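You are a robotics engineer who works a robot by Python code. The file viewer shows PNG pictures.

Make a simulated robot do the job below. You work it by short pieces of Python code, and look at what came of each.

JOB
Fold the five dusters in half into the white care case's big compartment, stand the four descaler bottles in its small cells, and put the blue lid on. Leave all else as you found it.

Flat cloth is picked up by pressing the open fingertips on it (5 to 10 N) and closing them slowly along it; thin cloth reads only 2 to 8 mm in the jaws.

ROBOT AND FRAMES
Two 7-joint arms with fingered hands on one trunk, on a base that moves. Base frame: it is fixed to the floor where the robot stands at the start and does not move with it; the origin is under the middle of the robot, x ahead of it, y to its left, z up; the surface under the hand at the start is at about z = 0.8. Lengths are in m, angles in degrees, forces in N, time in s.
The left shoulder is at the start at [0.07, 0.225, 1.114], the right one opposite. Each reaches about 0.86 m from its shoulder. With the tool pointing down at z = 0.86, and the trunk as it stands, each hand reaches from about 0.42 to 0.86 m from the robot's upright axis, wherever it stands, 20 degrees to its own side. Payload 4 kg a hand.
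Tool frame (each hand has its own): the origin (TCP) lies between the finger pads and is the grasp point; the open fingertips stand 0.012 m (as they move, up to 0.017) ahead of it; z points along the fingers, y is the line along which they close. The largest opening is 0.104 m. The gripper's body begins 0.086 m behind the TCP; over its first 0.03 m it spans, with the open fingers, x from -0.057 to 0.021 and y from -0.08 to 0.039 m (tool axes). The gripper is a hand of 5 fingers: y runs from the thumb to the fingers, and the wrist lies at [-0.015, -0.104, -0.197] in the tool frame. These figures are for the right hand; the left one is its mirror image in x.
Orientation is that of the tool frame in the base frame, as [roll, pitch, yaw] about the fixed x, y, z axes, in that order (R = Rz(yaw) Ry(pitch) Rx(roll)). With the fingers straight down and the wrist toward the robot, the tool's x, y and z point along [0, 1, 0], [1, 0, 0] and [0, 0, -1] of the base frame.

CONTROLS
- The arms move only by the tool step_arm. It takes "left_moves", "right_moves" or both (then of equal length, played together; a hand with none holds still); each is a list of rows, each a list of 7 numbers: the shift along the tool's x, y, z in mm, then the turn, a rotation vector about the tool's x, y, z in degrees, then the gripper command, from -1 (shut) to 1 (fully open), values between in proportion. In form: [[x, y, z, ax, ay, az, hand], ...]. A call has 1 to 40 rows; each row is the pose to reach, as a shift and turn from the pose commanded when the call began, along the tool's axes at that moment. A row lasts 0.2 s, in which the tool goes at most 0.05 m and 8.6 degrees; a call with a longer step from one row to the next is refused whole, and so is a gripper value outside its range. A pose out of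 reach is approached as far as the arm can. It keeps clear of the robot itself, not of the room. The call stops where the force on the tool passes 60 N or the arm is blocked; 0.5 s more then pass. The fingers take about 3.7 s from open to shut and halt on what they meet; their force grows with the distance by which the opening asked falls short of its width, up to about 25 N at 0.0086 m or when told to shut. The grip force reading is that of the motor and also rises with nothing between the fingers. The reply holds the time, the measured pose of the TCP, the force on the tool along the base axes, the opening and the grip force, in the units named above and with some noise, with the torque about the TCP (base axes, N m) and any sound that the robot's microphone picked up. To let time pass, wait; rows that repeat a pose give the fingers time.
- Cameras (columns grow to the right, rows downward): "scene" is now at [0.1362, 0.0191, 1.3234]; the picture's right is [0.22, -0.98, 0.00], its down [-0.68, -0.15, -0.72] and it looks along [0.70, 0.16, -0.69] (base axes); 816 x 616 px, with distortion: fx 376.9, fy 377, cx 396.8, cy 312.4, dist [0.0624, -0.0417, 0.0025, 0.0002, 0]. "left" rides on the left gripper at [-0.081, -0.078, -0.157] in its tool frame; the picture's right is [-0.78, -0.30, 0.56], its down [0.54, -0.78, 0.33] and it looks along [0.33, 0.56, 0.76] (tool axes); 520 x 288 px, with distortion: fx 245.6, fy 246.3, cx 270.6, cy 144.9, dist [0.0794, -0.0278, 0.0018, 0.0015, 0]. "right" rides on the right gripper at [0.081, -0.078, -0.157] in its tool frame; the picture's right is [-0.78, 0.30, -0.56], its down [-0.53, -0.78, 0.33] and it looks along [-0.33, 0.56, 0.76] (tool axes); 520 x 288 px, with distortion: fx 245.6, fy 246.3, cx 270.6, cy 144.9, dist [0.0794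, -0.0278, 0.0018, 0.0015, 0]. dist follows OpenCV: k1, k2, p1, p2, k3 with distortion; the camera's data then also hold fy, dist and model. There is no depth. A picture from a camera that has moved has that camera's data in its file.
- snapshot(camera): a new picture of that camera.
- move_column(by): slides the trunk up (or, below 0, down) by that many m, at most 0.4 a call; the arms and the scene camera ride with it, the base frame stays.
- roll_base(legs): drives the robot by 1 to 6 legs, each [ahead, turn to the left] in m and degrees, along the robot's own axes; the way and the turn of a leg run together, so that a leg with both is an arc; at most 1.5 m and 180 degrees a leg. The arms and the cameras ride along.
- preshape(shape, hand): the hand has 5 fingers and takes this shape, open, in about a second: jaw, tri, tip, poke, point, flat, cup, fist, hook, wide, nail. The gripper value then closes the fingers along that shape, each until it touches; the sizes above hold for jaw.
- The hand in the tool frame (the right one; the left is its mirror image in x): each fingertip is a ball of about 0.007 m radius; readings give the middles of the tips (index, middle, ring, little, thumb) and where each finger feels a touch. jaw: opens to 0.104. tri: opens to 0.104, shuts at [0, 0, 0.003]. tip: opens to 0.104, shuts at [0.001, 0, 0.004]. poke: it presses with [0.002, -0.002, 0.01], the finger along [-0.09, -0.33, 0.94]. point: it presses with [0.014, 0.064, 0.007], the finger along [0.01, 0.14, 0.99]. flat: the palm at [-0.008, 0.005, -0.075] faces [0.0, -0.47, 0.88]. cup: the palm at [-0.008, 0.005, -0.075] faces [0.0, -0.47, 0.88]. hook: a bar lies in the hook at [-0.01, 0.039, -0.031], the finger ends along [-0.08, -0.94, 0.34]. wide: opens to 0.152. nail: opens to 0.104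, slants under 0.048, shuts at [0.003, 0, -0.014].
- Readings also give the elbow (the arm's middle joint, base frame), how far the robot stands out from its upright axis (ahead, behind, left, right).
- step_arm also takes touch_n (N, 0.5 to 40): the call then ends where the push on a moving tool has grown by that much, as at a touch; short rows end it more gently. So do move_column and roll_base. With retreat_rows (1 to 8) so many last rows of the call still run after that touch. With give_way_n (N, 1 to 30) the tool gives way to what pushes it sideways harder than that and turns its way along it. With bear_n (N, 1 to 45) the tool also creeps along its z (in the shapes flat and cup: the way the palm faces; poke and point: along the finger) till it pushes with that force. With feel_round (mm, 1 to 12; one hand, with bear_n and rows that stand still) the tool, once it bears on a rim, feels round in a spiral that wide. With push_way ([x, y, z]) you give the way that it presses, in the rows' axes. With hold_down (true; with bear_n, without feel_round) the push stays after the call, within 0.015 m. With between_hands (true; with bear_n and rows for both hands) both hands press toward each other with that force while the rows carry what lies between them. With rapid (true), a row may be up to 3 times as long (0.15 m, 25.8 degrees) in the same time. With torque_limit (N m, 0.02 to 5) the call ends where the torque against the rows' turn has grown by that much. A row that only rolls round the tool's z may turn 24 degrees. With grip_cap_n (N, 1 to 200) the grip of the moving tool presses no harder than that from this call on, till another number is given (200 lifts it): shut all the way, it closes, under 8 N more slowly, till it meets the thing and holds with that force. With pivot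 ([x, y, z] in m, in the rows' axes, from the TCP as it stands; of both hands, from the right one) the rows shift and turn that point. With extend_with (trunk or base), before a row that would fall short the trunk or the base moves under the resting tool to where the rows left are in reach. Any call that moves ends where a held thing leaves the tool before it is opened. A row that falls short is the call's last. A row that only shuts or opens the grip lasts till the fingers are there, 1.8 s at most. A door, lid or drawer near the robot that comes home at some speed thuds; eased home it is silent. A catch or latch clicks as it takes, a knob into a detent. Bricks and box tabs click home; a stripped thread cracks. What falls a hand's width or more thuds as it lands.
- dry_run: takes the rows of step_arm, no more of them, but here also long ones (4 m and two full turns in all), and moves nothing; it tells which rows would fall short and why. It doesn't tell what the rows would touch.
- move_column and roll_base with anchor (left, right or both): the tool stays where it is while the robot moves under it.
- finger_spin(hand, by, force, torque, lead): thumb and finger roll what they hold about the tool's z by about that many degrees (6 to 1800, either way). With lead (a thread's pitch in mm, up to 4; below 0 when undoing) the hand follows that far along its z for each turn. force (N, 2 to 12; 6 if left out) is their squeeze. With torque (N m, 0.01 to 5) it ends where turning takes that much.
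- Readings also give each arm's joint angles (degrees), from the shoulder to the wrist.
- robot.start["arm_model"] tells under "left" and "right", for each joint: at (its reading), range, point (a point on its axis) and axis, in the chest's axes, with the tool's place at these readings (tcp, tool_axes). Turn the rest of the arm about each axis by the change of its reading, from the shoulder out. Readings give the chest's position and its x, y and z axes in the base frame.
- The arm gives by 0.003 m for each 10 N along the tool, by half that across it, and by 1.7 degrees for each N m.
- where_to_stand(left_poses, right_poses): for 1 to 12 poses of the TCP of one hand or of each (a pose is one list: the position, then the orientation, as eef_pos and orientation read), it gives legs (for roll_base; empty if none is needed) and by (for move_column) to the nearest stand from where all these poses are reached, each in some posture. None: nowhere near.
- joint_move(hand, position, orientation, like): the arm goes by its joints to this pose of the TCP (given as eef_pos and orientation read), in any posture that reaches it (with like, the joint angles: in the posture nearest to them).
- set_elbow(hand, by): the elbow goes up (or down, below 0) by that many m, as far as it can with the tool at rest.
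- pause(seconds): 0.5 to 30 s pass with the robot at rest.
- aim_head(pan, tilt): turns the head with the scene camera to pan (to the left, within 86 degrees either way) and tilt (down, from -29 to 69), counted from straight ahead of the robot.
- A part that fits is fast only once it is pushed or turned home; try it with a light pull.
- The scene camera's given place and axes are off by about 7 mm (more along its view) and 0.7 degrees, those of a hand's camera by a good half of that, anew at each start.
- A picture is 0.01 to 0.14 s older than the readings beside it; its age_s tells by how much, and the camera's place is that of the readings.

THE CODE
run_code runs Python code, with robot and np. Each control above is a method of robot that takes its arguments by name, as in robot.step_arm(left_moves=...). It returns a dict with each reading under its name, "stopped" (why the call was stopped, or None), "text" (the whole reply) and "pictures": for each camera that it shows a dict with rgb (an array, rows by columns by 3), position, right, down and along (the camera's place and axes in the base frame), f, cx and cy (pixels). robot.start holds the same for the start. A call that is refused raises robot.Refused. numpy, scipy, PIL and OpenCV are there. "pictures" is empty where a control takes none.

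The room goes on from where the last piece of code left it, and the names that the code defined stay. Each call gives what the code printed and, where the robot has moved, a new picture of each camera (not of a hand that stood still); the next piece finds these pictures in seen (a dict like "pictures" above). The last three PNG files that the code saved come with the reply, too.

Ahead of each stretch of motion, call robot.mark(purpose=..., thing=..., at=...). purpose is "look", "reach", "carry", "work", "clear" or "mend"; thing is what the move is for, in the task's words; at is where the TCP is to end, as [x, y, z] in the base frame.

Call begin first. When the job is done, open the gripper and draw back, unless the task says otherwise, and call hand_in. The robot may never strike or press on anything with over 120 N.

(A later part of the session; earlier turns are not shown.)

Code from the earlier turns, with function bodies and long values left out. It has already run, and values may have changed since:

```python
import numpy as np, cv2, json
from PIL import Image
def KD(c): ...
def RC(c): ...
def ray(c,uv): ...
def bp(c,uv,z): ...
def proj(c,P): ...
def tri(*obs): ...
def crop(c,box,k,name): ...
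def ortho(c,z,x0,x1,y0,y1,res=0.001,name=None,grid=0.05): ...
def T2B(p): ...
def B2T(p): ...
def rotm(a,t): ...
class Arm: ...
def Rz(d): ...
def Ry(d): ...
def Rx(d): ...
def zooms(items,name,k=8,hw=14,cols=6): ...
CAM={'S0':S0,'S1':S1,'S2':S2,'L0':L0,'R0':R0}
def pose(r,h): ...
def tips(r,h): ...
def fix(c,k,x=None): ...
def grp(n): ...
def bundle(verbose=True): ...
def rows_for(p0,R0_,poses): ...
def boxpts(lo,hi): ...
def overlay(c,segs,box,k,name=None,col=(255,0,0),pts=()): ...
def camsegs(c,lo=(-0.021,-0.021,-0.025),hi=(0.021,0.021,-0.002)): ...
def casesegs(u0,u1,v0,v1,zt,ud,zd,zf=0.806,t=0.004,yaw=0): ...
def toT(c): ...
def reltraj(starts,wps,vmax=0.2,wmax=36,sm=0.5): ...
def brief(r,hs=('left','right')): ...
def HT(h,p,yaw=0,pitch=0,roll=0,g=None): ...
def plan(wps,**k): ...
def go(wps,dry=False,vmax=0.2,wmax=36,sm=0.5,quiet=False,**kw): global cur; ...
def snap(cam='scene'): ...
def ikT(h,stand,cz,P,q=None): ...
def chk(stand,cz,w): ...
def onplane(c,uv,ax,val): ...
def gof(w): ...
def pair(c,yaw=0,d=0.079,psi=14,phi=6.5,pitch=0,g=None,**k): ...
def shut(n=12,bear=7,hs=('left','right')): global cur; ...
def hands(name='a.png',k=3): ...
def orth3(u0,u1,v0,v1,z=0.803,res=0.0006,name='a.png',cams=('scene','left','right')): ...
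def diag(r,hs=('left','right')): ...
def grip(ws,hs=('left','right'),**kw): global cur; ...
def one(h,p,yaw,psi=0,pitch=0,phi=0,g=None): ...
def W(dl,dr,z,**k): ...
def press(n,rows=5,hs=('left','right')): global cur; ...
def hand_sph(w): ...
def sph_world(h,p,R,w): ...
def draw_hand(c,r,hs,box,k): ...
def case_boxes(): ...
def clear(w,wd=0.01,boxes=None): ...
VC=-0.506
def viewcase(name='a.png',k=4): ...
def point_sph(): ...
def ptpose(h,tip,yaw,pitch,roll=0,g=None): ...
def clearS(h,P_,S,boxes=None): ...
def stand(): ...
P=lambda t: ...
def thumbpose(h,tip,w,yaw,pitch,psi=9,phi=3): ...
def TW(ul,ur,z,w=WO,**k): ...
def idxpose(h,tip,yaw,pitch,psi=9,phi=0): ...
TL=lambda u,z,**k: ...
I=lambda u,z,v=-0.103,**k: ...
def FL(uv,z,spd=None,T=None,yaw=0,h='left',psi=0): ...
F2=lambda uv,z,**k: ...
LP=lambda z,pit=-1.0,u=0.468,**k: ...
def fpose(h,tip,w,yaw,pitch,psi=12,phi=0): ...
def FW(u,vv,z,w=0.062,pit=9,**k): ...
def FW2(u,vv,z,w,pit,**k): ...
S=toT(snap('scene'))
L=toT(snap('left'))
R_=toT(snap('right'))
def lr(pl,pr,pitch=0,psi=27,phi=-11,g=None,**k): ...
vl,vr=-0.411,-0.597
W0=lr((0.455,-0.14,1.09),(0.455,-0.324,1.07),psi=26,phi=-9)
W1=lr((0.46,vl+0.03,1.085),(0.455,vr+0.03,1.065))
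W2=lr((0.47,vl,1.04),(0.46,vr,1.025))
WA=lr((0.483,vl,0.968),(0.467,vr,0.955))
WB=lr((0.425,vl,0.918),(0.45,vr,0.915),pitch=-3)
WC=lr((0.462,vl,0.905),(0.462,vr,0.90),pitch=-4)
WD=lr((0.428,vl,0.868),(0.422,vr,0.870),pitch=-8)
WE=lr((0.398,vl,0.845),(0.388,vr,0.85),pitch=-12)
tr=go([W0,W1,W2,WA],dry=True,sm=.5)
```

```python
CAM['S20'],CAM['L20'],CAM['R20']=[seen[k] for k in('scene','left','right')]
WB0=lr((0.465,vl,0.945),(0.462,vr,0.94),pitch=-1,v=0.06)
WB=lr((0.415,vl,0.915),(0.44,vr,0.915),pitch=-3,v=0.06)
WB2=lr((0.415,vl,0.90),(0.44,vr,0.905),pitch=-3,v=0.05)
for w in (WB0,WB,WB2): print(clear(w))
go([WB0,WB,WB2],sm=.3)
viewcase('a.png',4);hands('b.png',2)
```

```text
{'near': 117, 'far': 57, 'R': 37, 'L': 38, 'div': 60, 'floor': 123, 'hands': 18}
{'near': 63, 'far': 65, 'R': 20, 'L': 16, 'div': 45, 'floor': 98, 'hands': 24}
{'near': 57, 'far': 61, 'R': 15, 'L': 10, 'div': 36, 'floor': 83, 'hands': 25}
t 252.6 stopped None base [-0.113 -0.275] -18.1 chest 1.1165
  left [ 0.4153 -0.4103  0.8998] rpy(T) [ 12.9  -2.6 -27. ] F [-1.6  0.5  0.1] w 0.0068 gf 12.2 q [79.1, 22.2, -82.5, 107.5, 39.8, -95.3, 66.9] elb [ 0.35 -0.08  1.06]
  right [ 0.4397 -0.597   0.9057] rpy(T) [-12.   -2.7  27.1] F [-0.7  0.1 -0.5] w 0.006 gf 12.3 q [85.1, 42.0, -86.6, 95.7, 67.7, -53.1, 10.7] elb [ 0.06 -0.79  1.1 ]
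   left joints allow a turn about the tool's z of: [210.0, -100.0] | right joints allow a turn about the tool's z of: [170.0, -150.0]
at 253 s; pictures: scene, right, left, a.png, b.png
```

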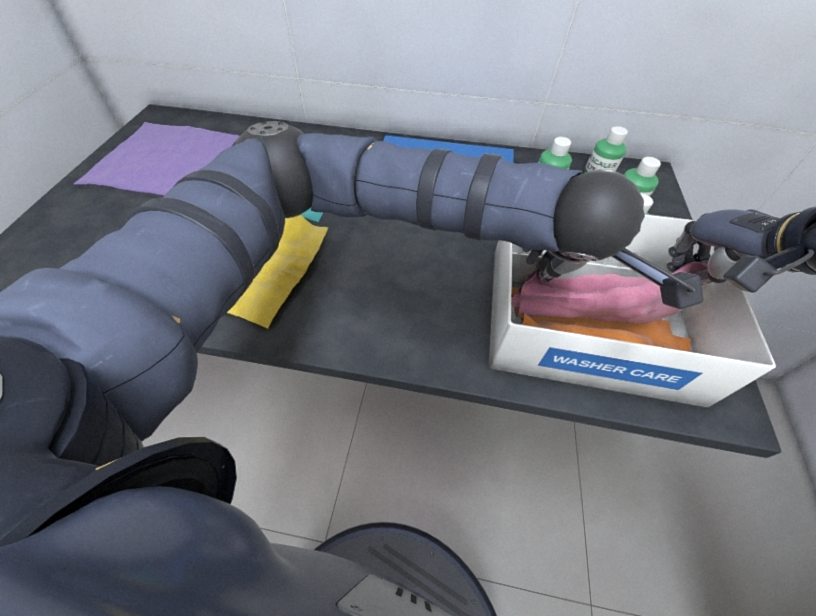

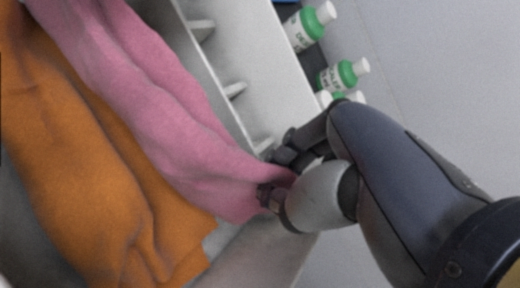

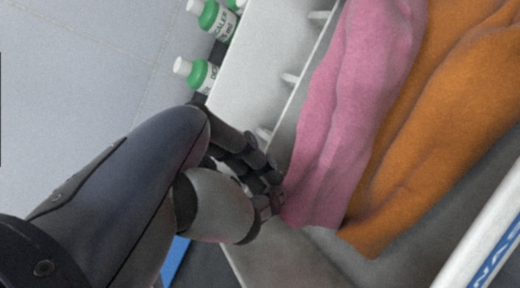

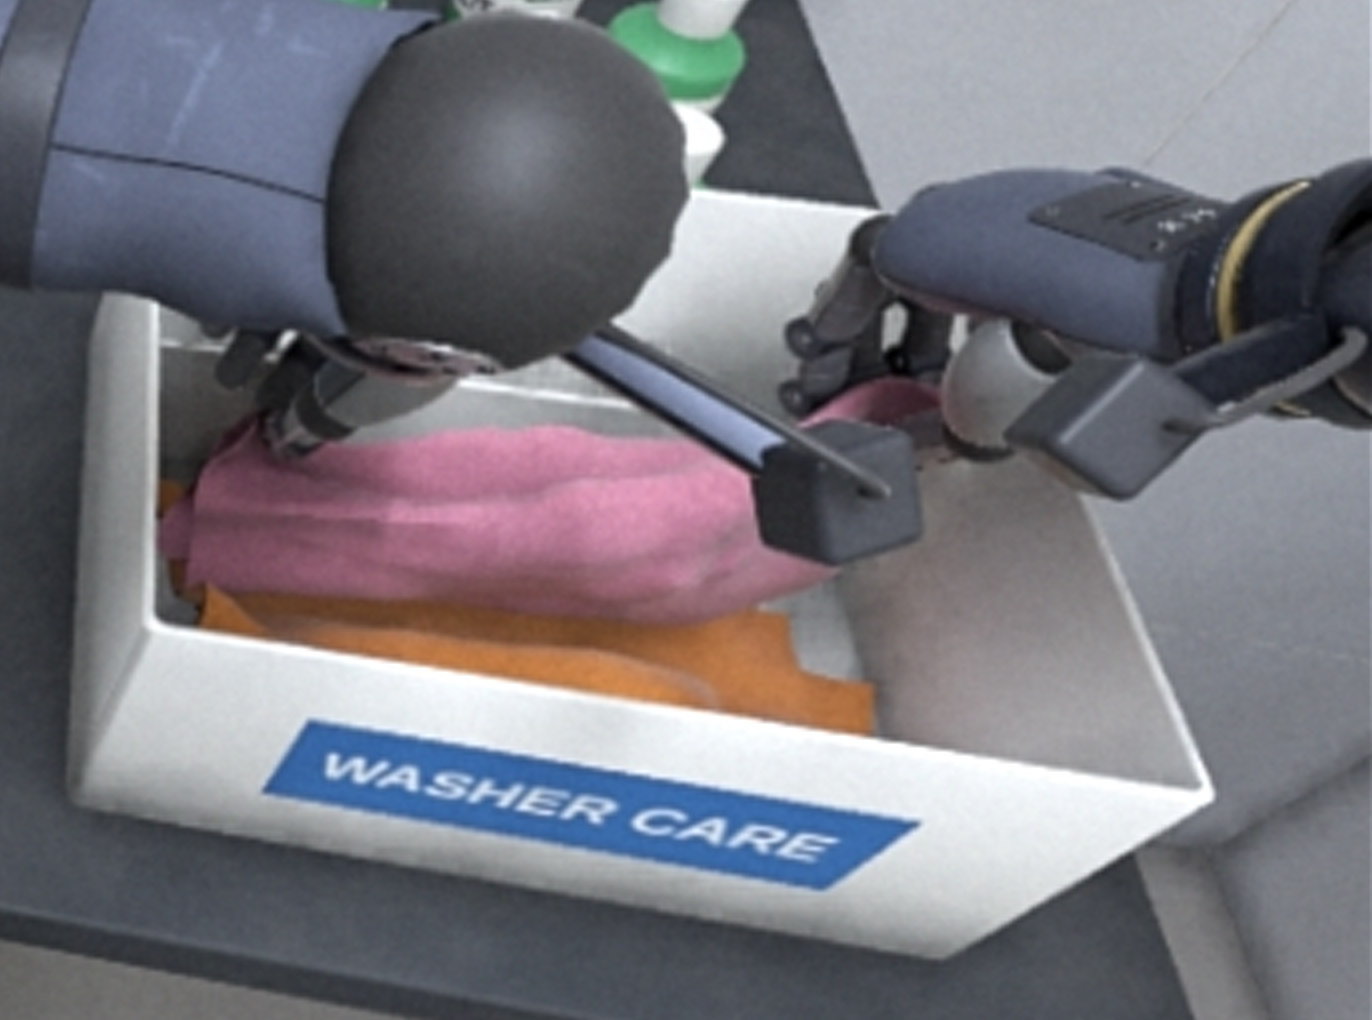

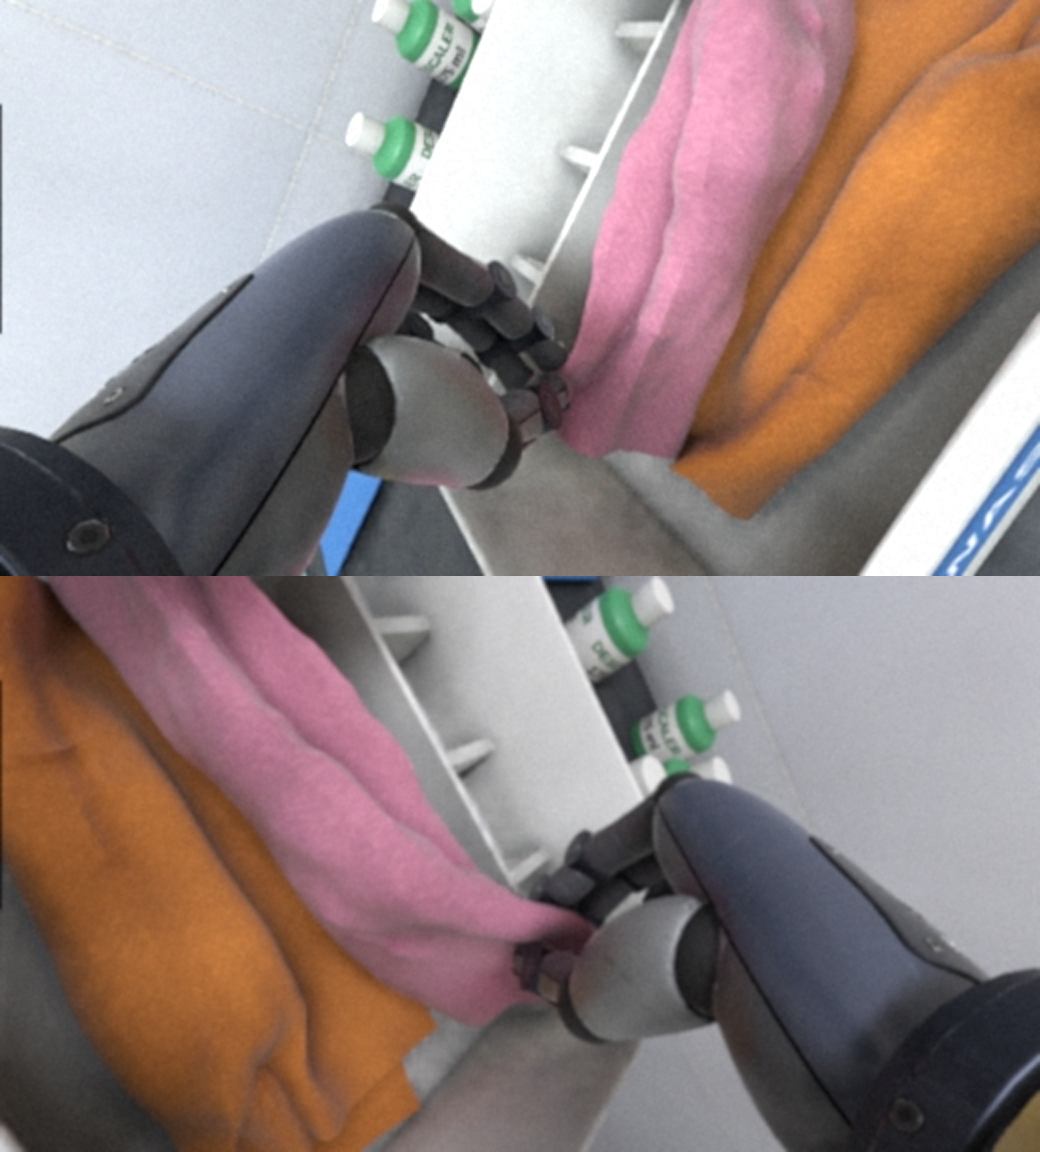

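```python
WC=lr((0.460,vl,0.897),(0.458,vr,0.90),pitch=-4,v=0.05)
print(clear(WC))
go([WC],sm=.3)
viewcase('a.png',4);hands('b.png',2)
```

```text
{'near': 97, 'far': 41, 'R': 14, 'L': 10, 'div': 20, 'floor': 80, 'hands': 17}
t 254.3 stopped None base [-0.113 -0.275] -18.1 chest 1.1165
  left [ 0.4598 -0.4111  0.8973] rpy(T) [ 12.5  -3.4 -27.1] F [-1.1 -0.7 -0.4] w 0.0068 gf 11.8 q [79.7, 23.3, -82.7, 100.6, 39.6, -88.5, 62.3] elb [ 0.35 -0.07  1.06]
  right [ 0.4584 -0.597   0.8995] rpy(T) [-13.1  -3.3  27.1] F [-2.  -0.6 -1.1] w 0.006 gf 12.0 q [84.3, 39.6, -86.7, 91.9, 66.3, -51.6, 9.7] elb [ 0.07 -0.78  1.09]
   left joints allow a turn about the tool's z of: [160.0, -130.0] | right joints allow a turn about the tool's z of: [190.0, -110.0]
at 254 s; pictures: scene, right, left, a.png, b.png
```

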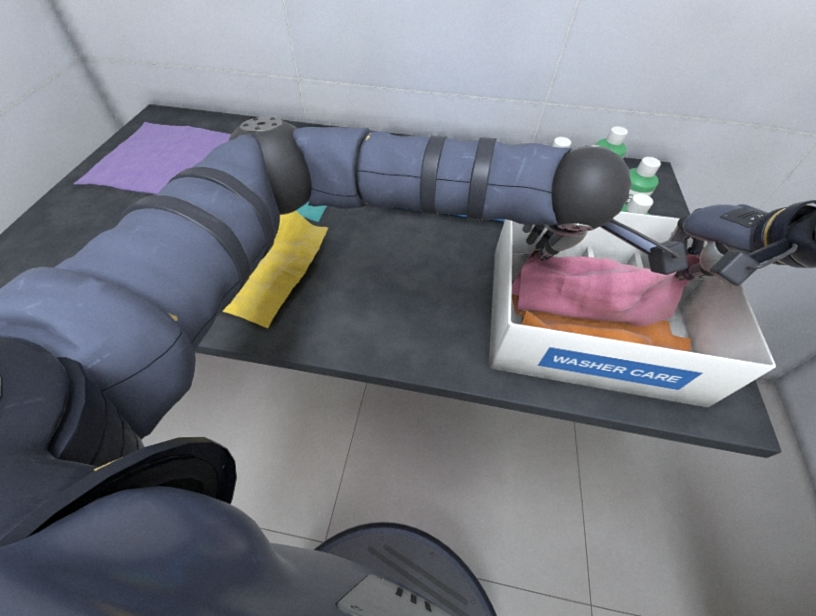

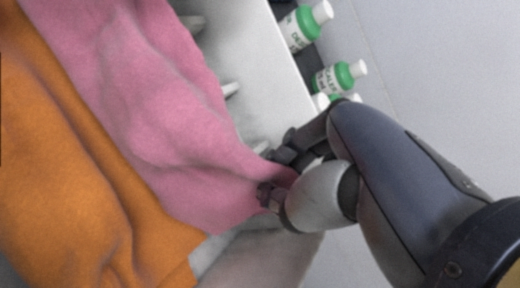

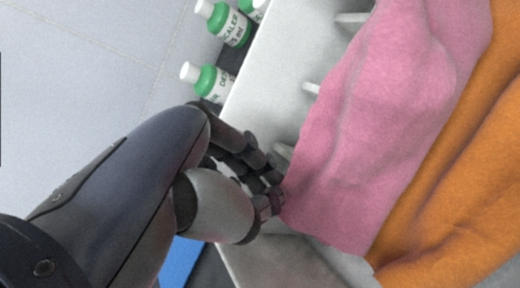

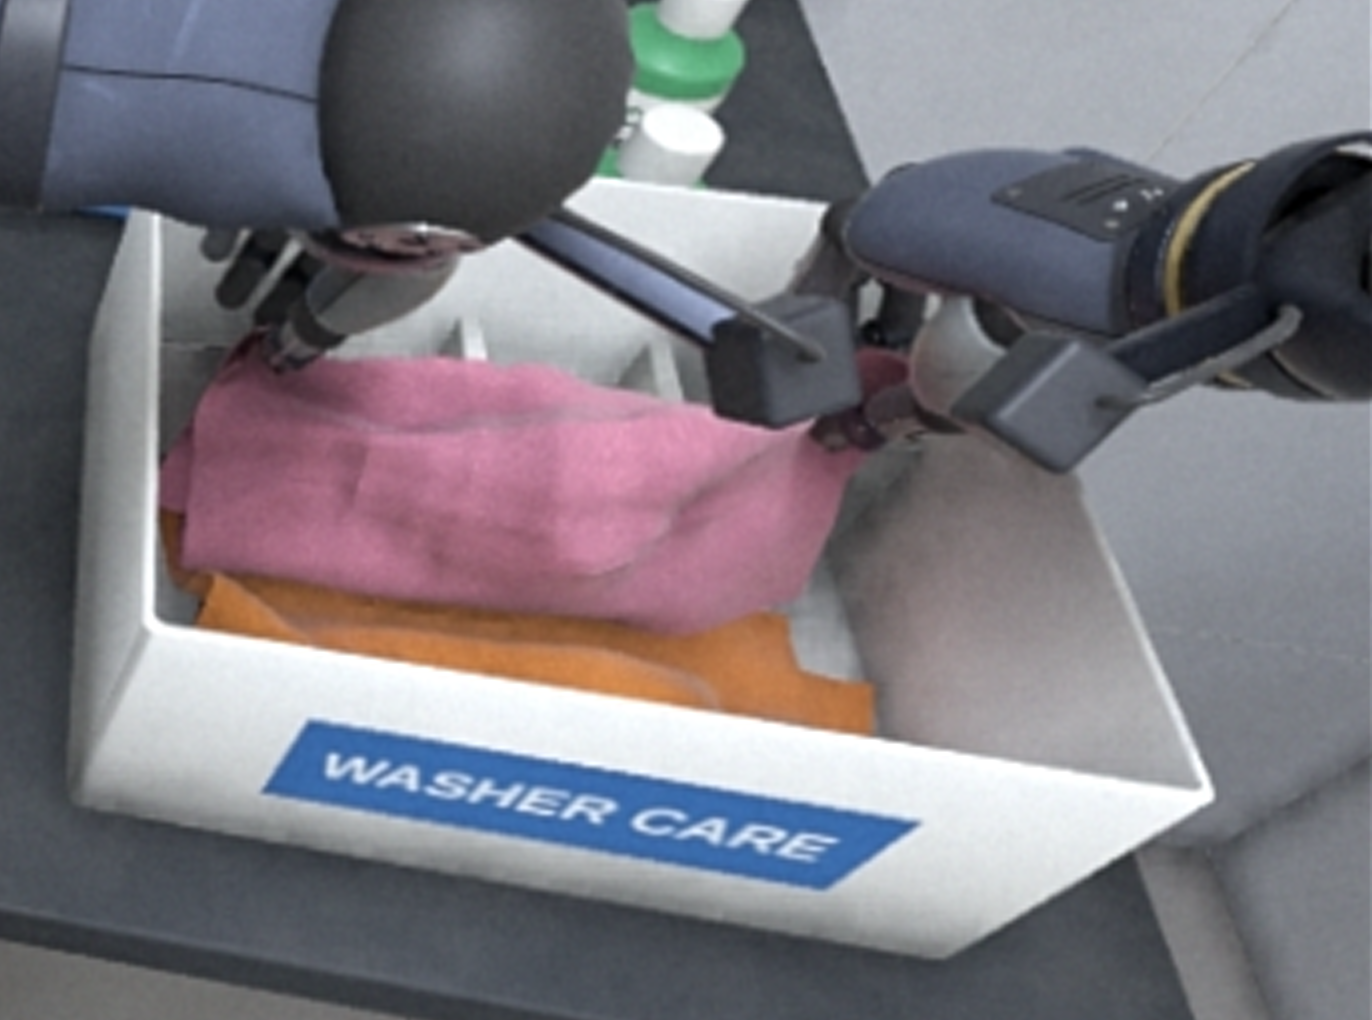

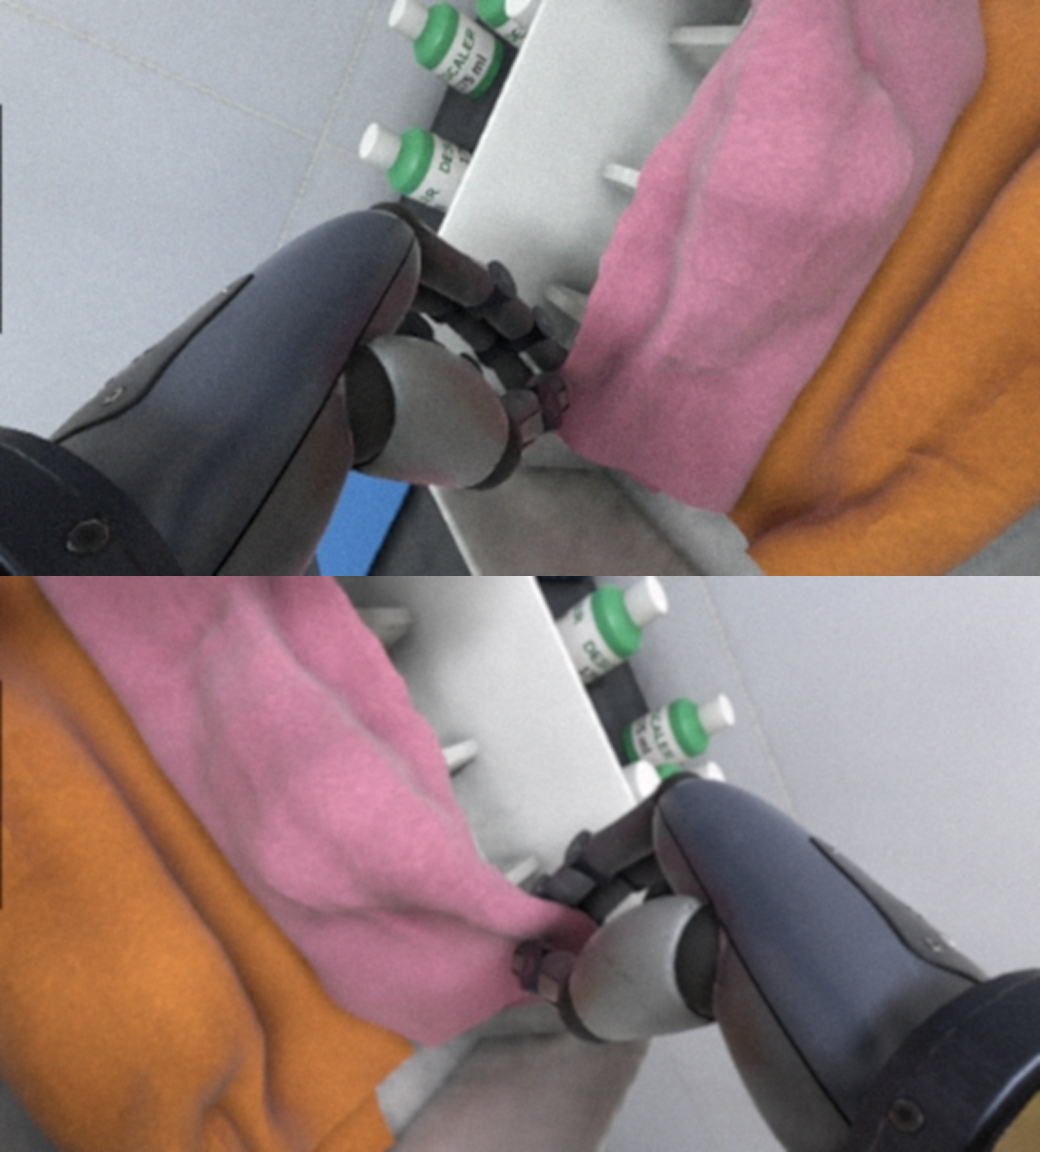

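```python
WC2=lr((0.452,vl,0.880),(0.446,vr,0.885),pitch=-6,v=0.05)
WD=lr((0.428,vl,0.858),(0.420,vr,0.864),pitch=-9,v=0.05)
WE=lr((0.402,vl,0.842),(0.392,vr,0.846),pitch=-13,v=0.05)
for w in (WC2,WD,WE): print(clear(w))
go([WC2,WD,WE],sm=.3)
viewcase('a.png',4);hands('b.png',2)
```

```text
{'near': 75, 'far': 45, 'R': 14, 'L': 10, 'div': 10, 'floor': 63, 'hands': 18}
{'near': 40, 'far': 69, 'R': 14, 'L': 10, 'div': 15, 'floor': 40, 'hands': 19}
{'near': 11, 'far': 99, 'R': 14, 'L': 10, 'div': 36, 'floor': 24, 'hands': 19}
t 257.1 stopped None base [-0.113 -0.275] -18.1 chest 1.1162
  left [ 0.4019 -0.4106  0.8414] rpy(T) [ 16.9 -11.4 -27.7] F [-0.8 -0.2 -2. ] w 0.0068 gf 12.6 q [73.6, 20.9, -92.2, 111.2, 22.3, -95.6, 75.4] elb [ 0.34 -0.08  1.03]
  right [ 0.3912 -0.5971  0.8462] rpy(T) [-16.8 -11.5  27.8] F [-0.5  0.1 -1.5] w 0.006 gf 12.2 q [72.9, 52.2, -87.2, 111.2, 40.5, -43.0, 27.1] elb [ 0.   -0.81  1.05]
   left joints allow a turn about the tool's z of: [240.0, -90.0] | right joints allow a turn about the tool's z of: [100.0, -190.0]
at 257 s; pictures: scene, right, left, a.png, b.png
```

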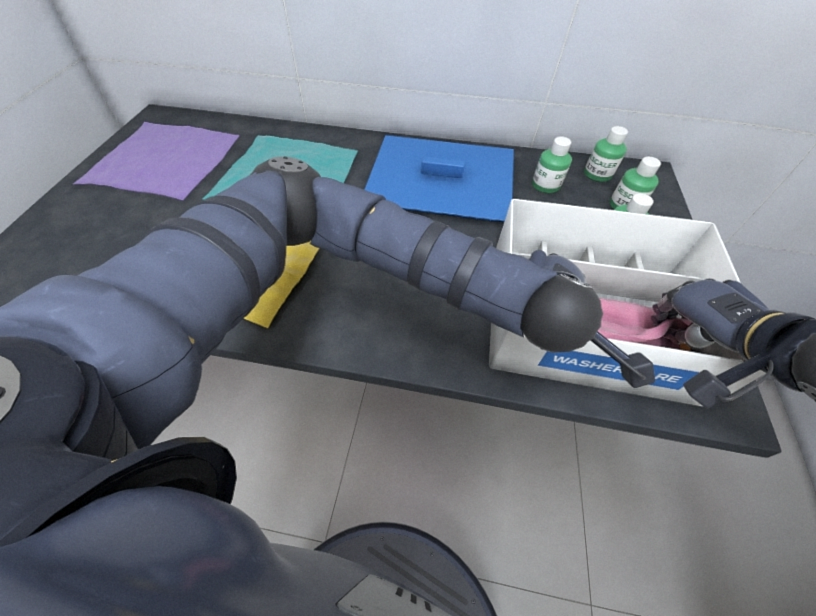

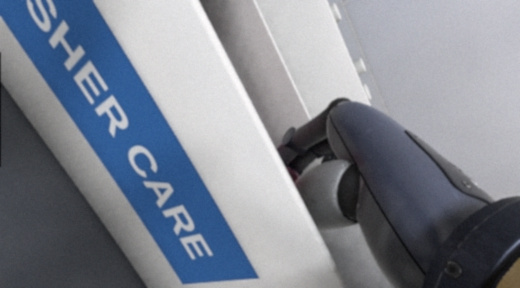

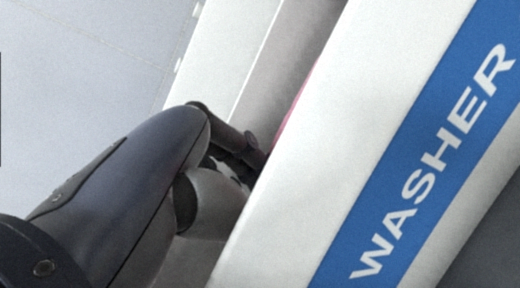

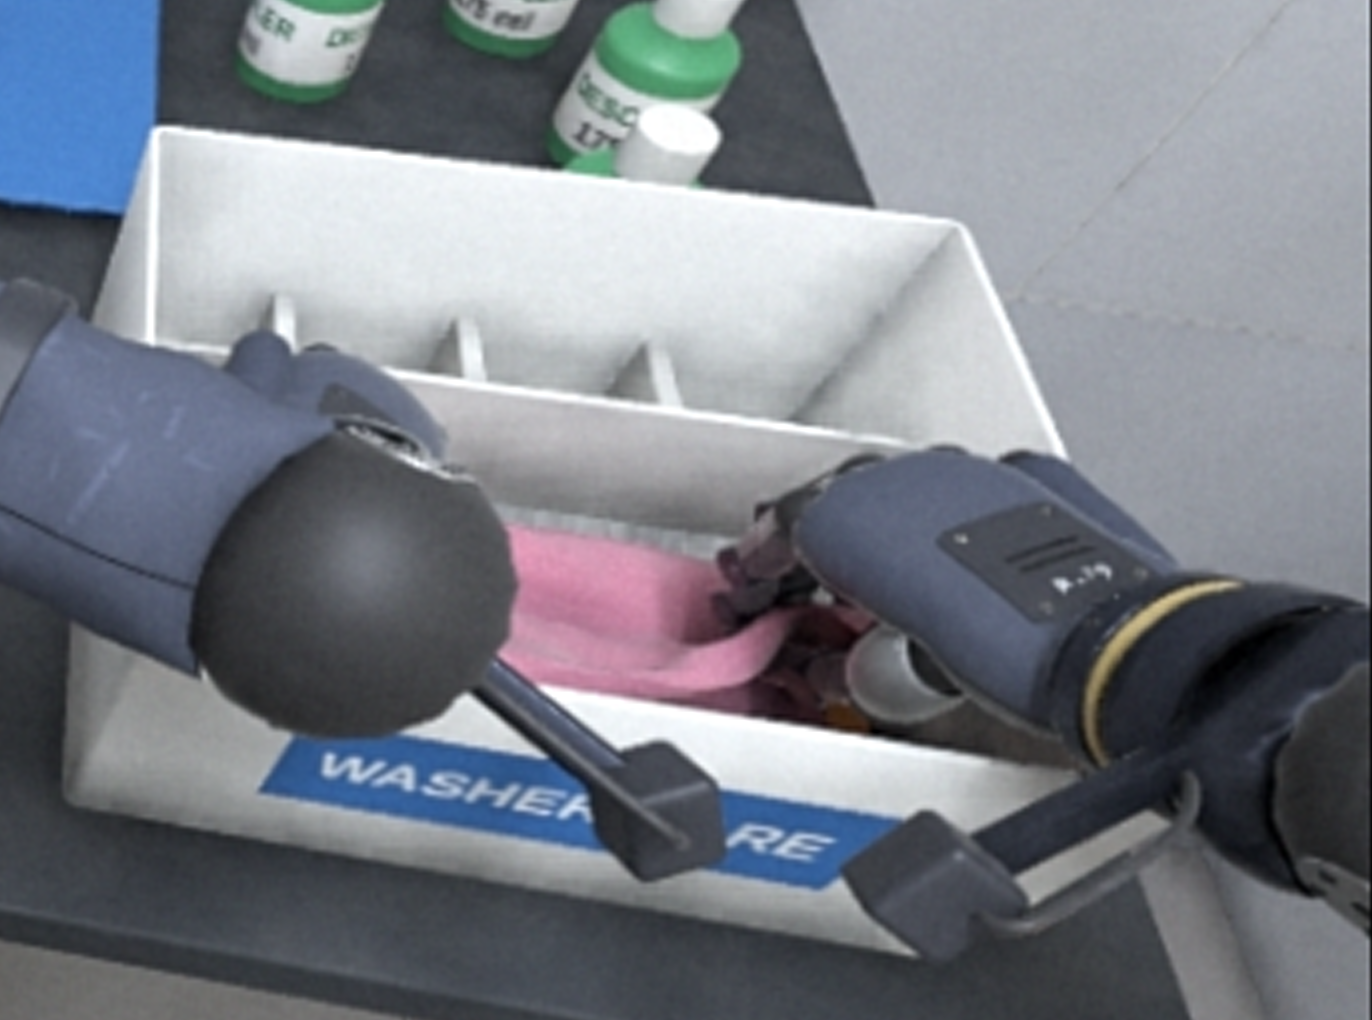

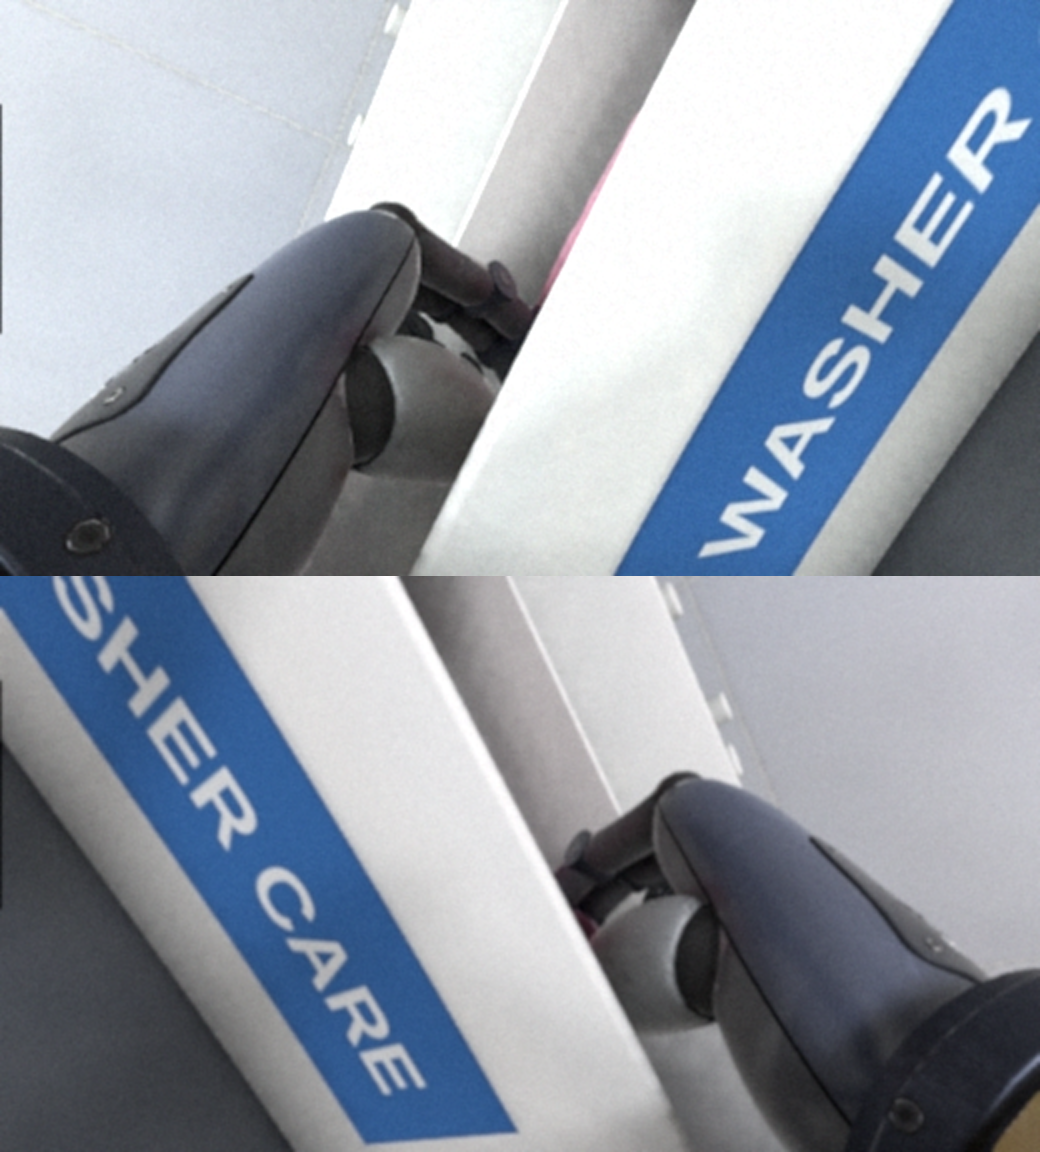

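```python
robot.mark(purpose='clear',thing='pink duster',at=list(map(float,T2B((0.42,VC,1.02)))))
g=gof(0.038)
X0=lr((0.402,vl,0.843),(0.392,vr,0.847),pitch=-13,g=g,T=1.2)
X1=lr((0.400,vl,0.90),(0.392,vr,0.90),pitch=-9,g=g,v=0.07)
X2=lr((0.43,vl+0.005,1.02),(0.425,vr,1.02),pitch=-2,g=g,psi=24,phi=-7,v=0.15)
for w in (X0,X1,X2): print(clear(w,0.038))
go([X0,X1,X2],sm=.3)
viewcase('a.png',4);hands('b.png',2)
```

```text
{'near': 12, 'far': 94, 'R': 21, 'L': 17, 'div': 29, 'floor': 22, 'hands': 19}
{'near': 25, 'far': 96, 'R': 21, 'L': 17, 'div': 55, 'floor': 80, 'hands': 18}
{'near': 125, 'far': 129, 'R': 99, 'L': 96, 'div': 143, 'floor': 203, 'hands': 28}
t 261.7 stopped None base [-0.113 -0.275] -18.1 chest 1.1163
  left [ 0.429  -0.406   1.0215] rpy(T) [  7.8  -1.9 -24.3] F [ 0.5  0.  -1.2] w 0.0376 gf 0.1 q [88.3, 22.4, -70.3, 103.7, 52.7, -101.5, 61.9] elb [ 0.35 -0.08  1.11]
  right [ 0.4254 -0.597   1.0202] rpy(T) [-7.7 -2.  23.9] F [-0.9 -1.1 -1.5] w 0.0376 gf 0.0 q [95.9, 42.3, -81.2, 94.7, 81.0, -65.3, 10.4] elb [ 0.06 -0.79  1.15]
   left joints allow a turn about the tool's z of: [150.0, -120.0] | right joints allow a turn about the tool's z of: [180.0, -100.0]
at 262 s; pictures: scene, right, left, a.png, b.png
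```

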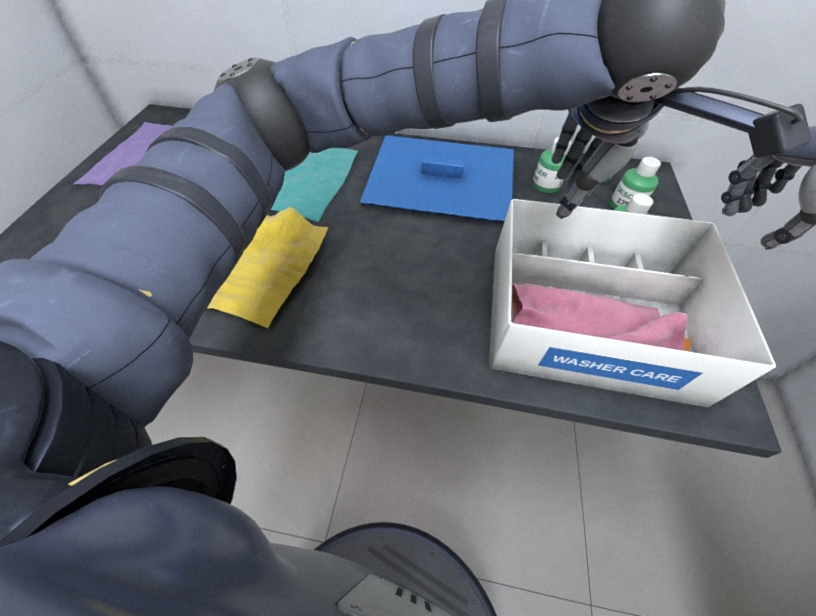

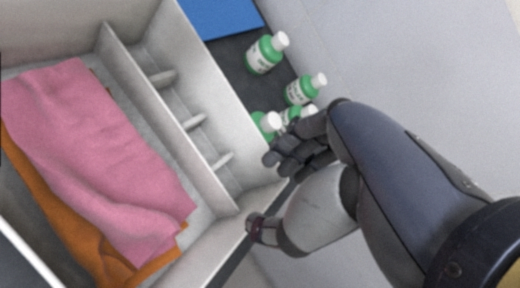

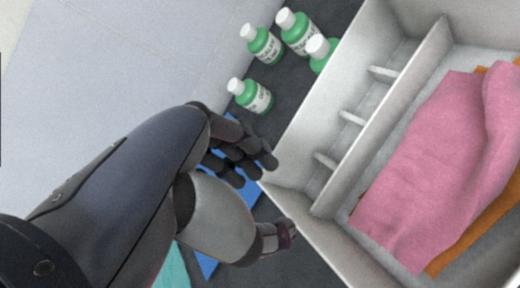

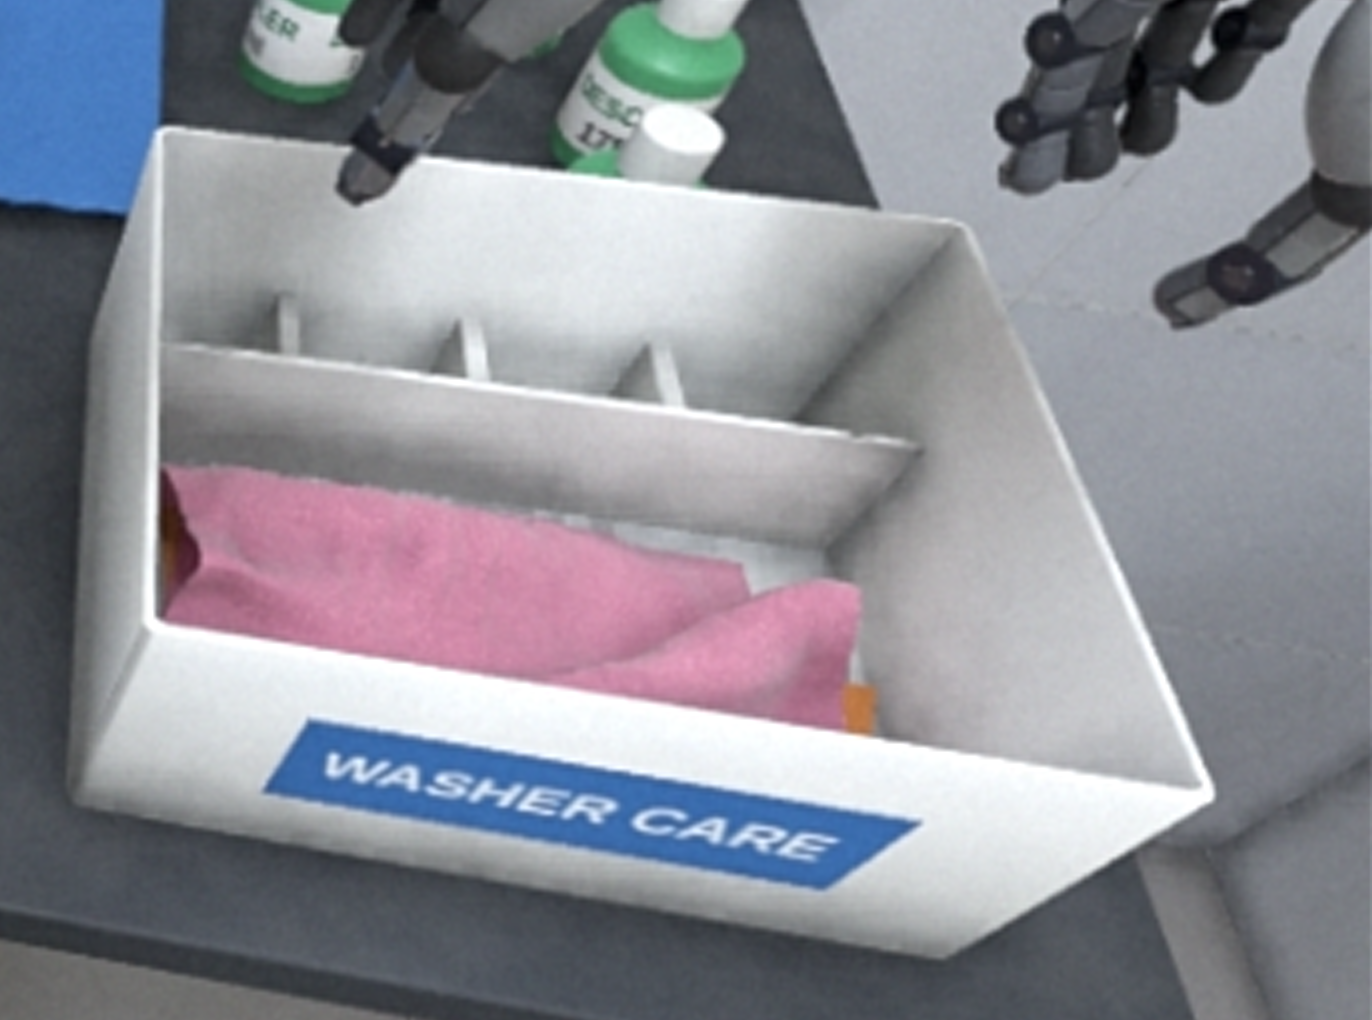

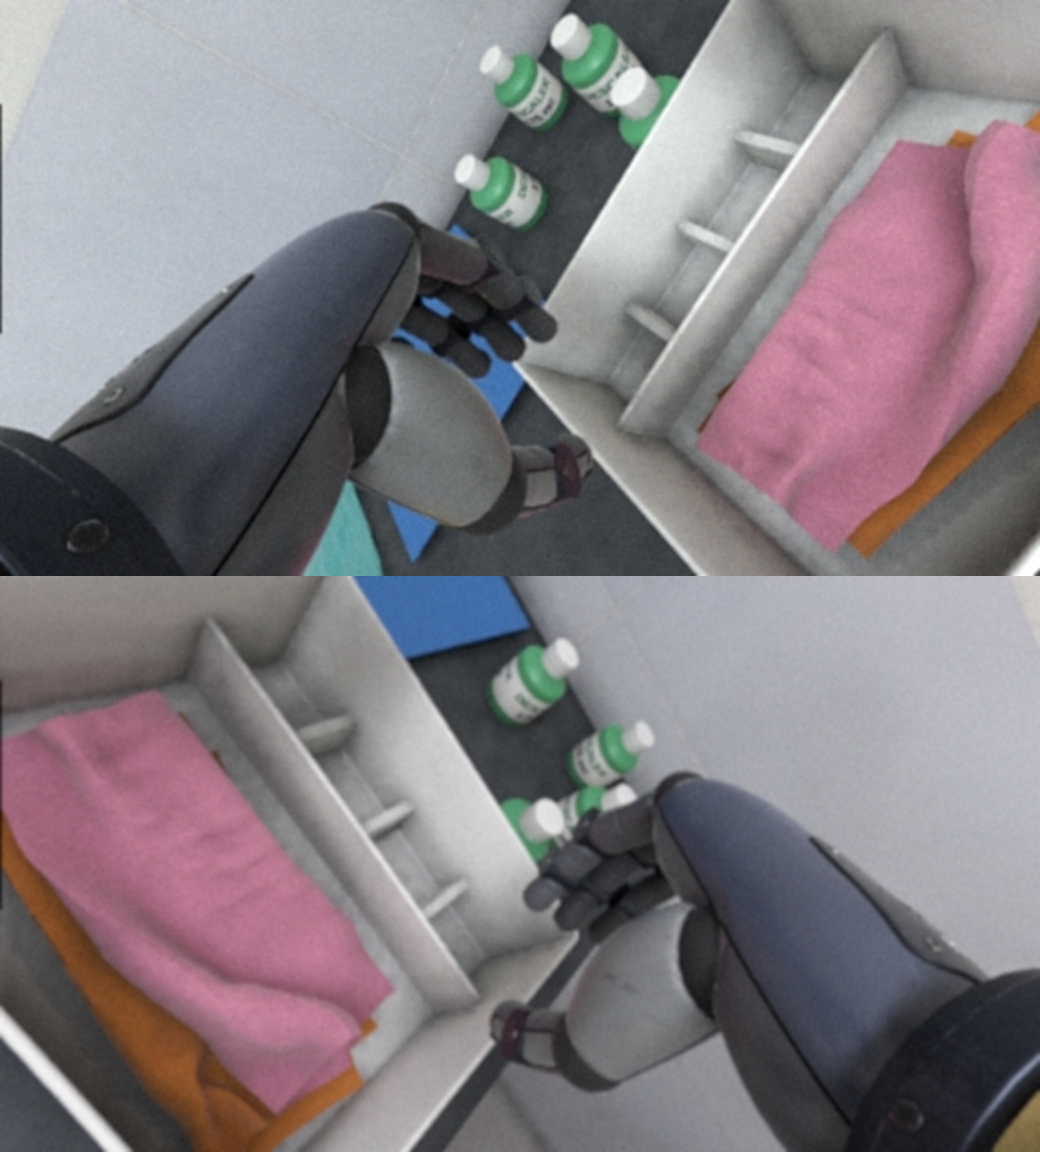

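```python
CAM['S21'],CAM['L21'],CAM['R21']=[seen[k] for k in('scene','left','right')]
orth3(0.30,0.50,-0.67,-0.35,z=0.825,res=0.0005,name='a.png',cams=('left','right'))
S=toT(snap('scene'));L=toT(snap('left'));R_=toT(snap('right'))
Image.fromarray(np.hstack([overlay(L,[],(330,40,520,288),4),overlay(R_,[],(0,40,220,288),4)])).save('b.png')
Image.fromarray(overlay(S,[],(500,270,710,360),7)).save('c.png')
```

```text
at 262 s; pictures: a.png, b.png, c.png
```

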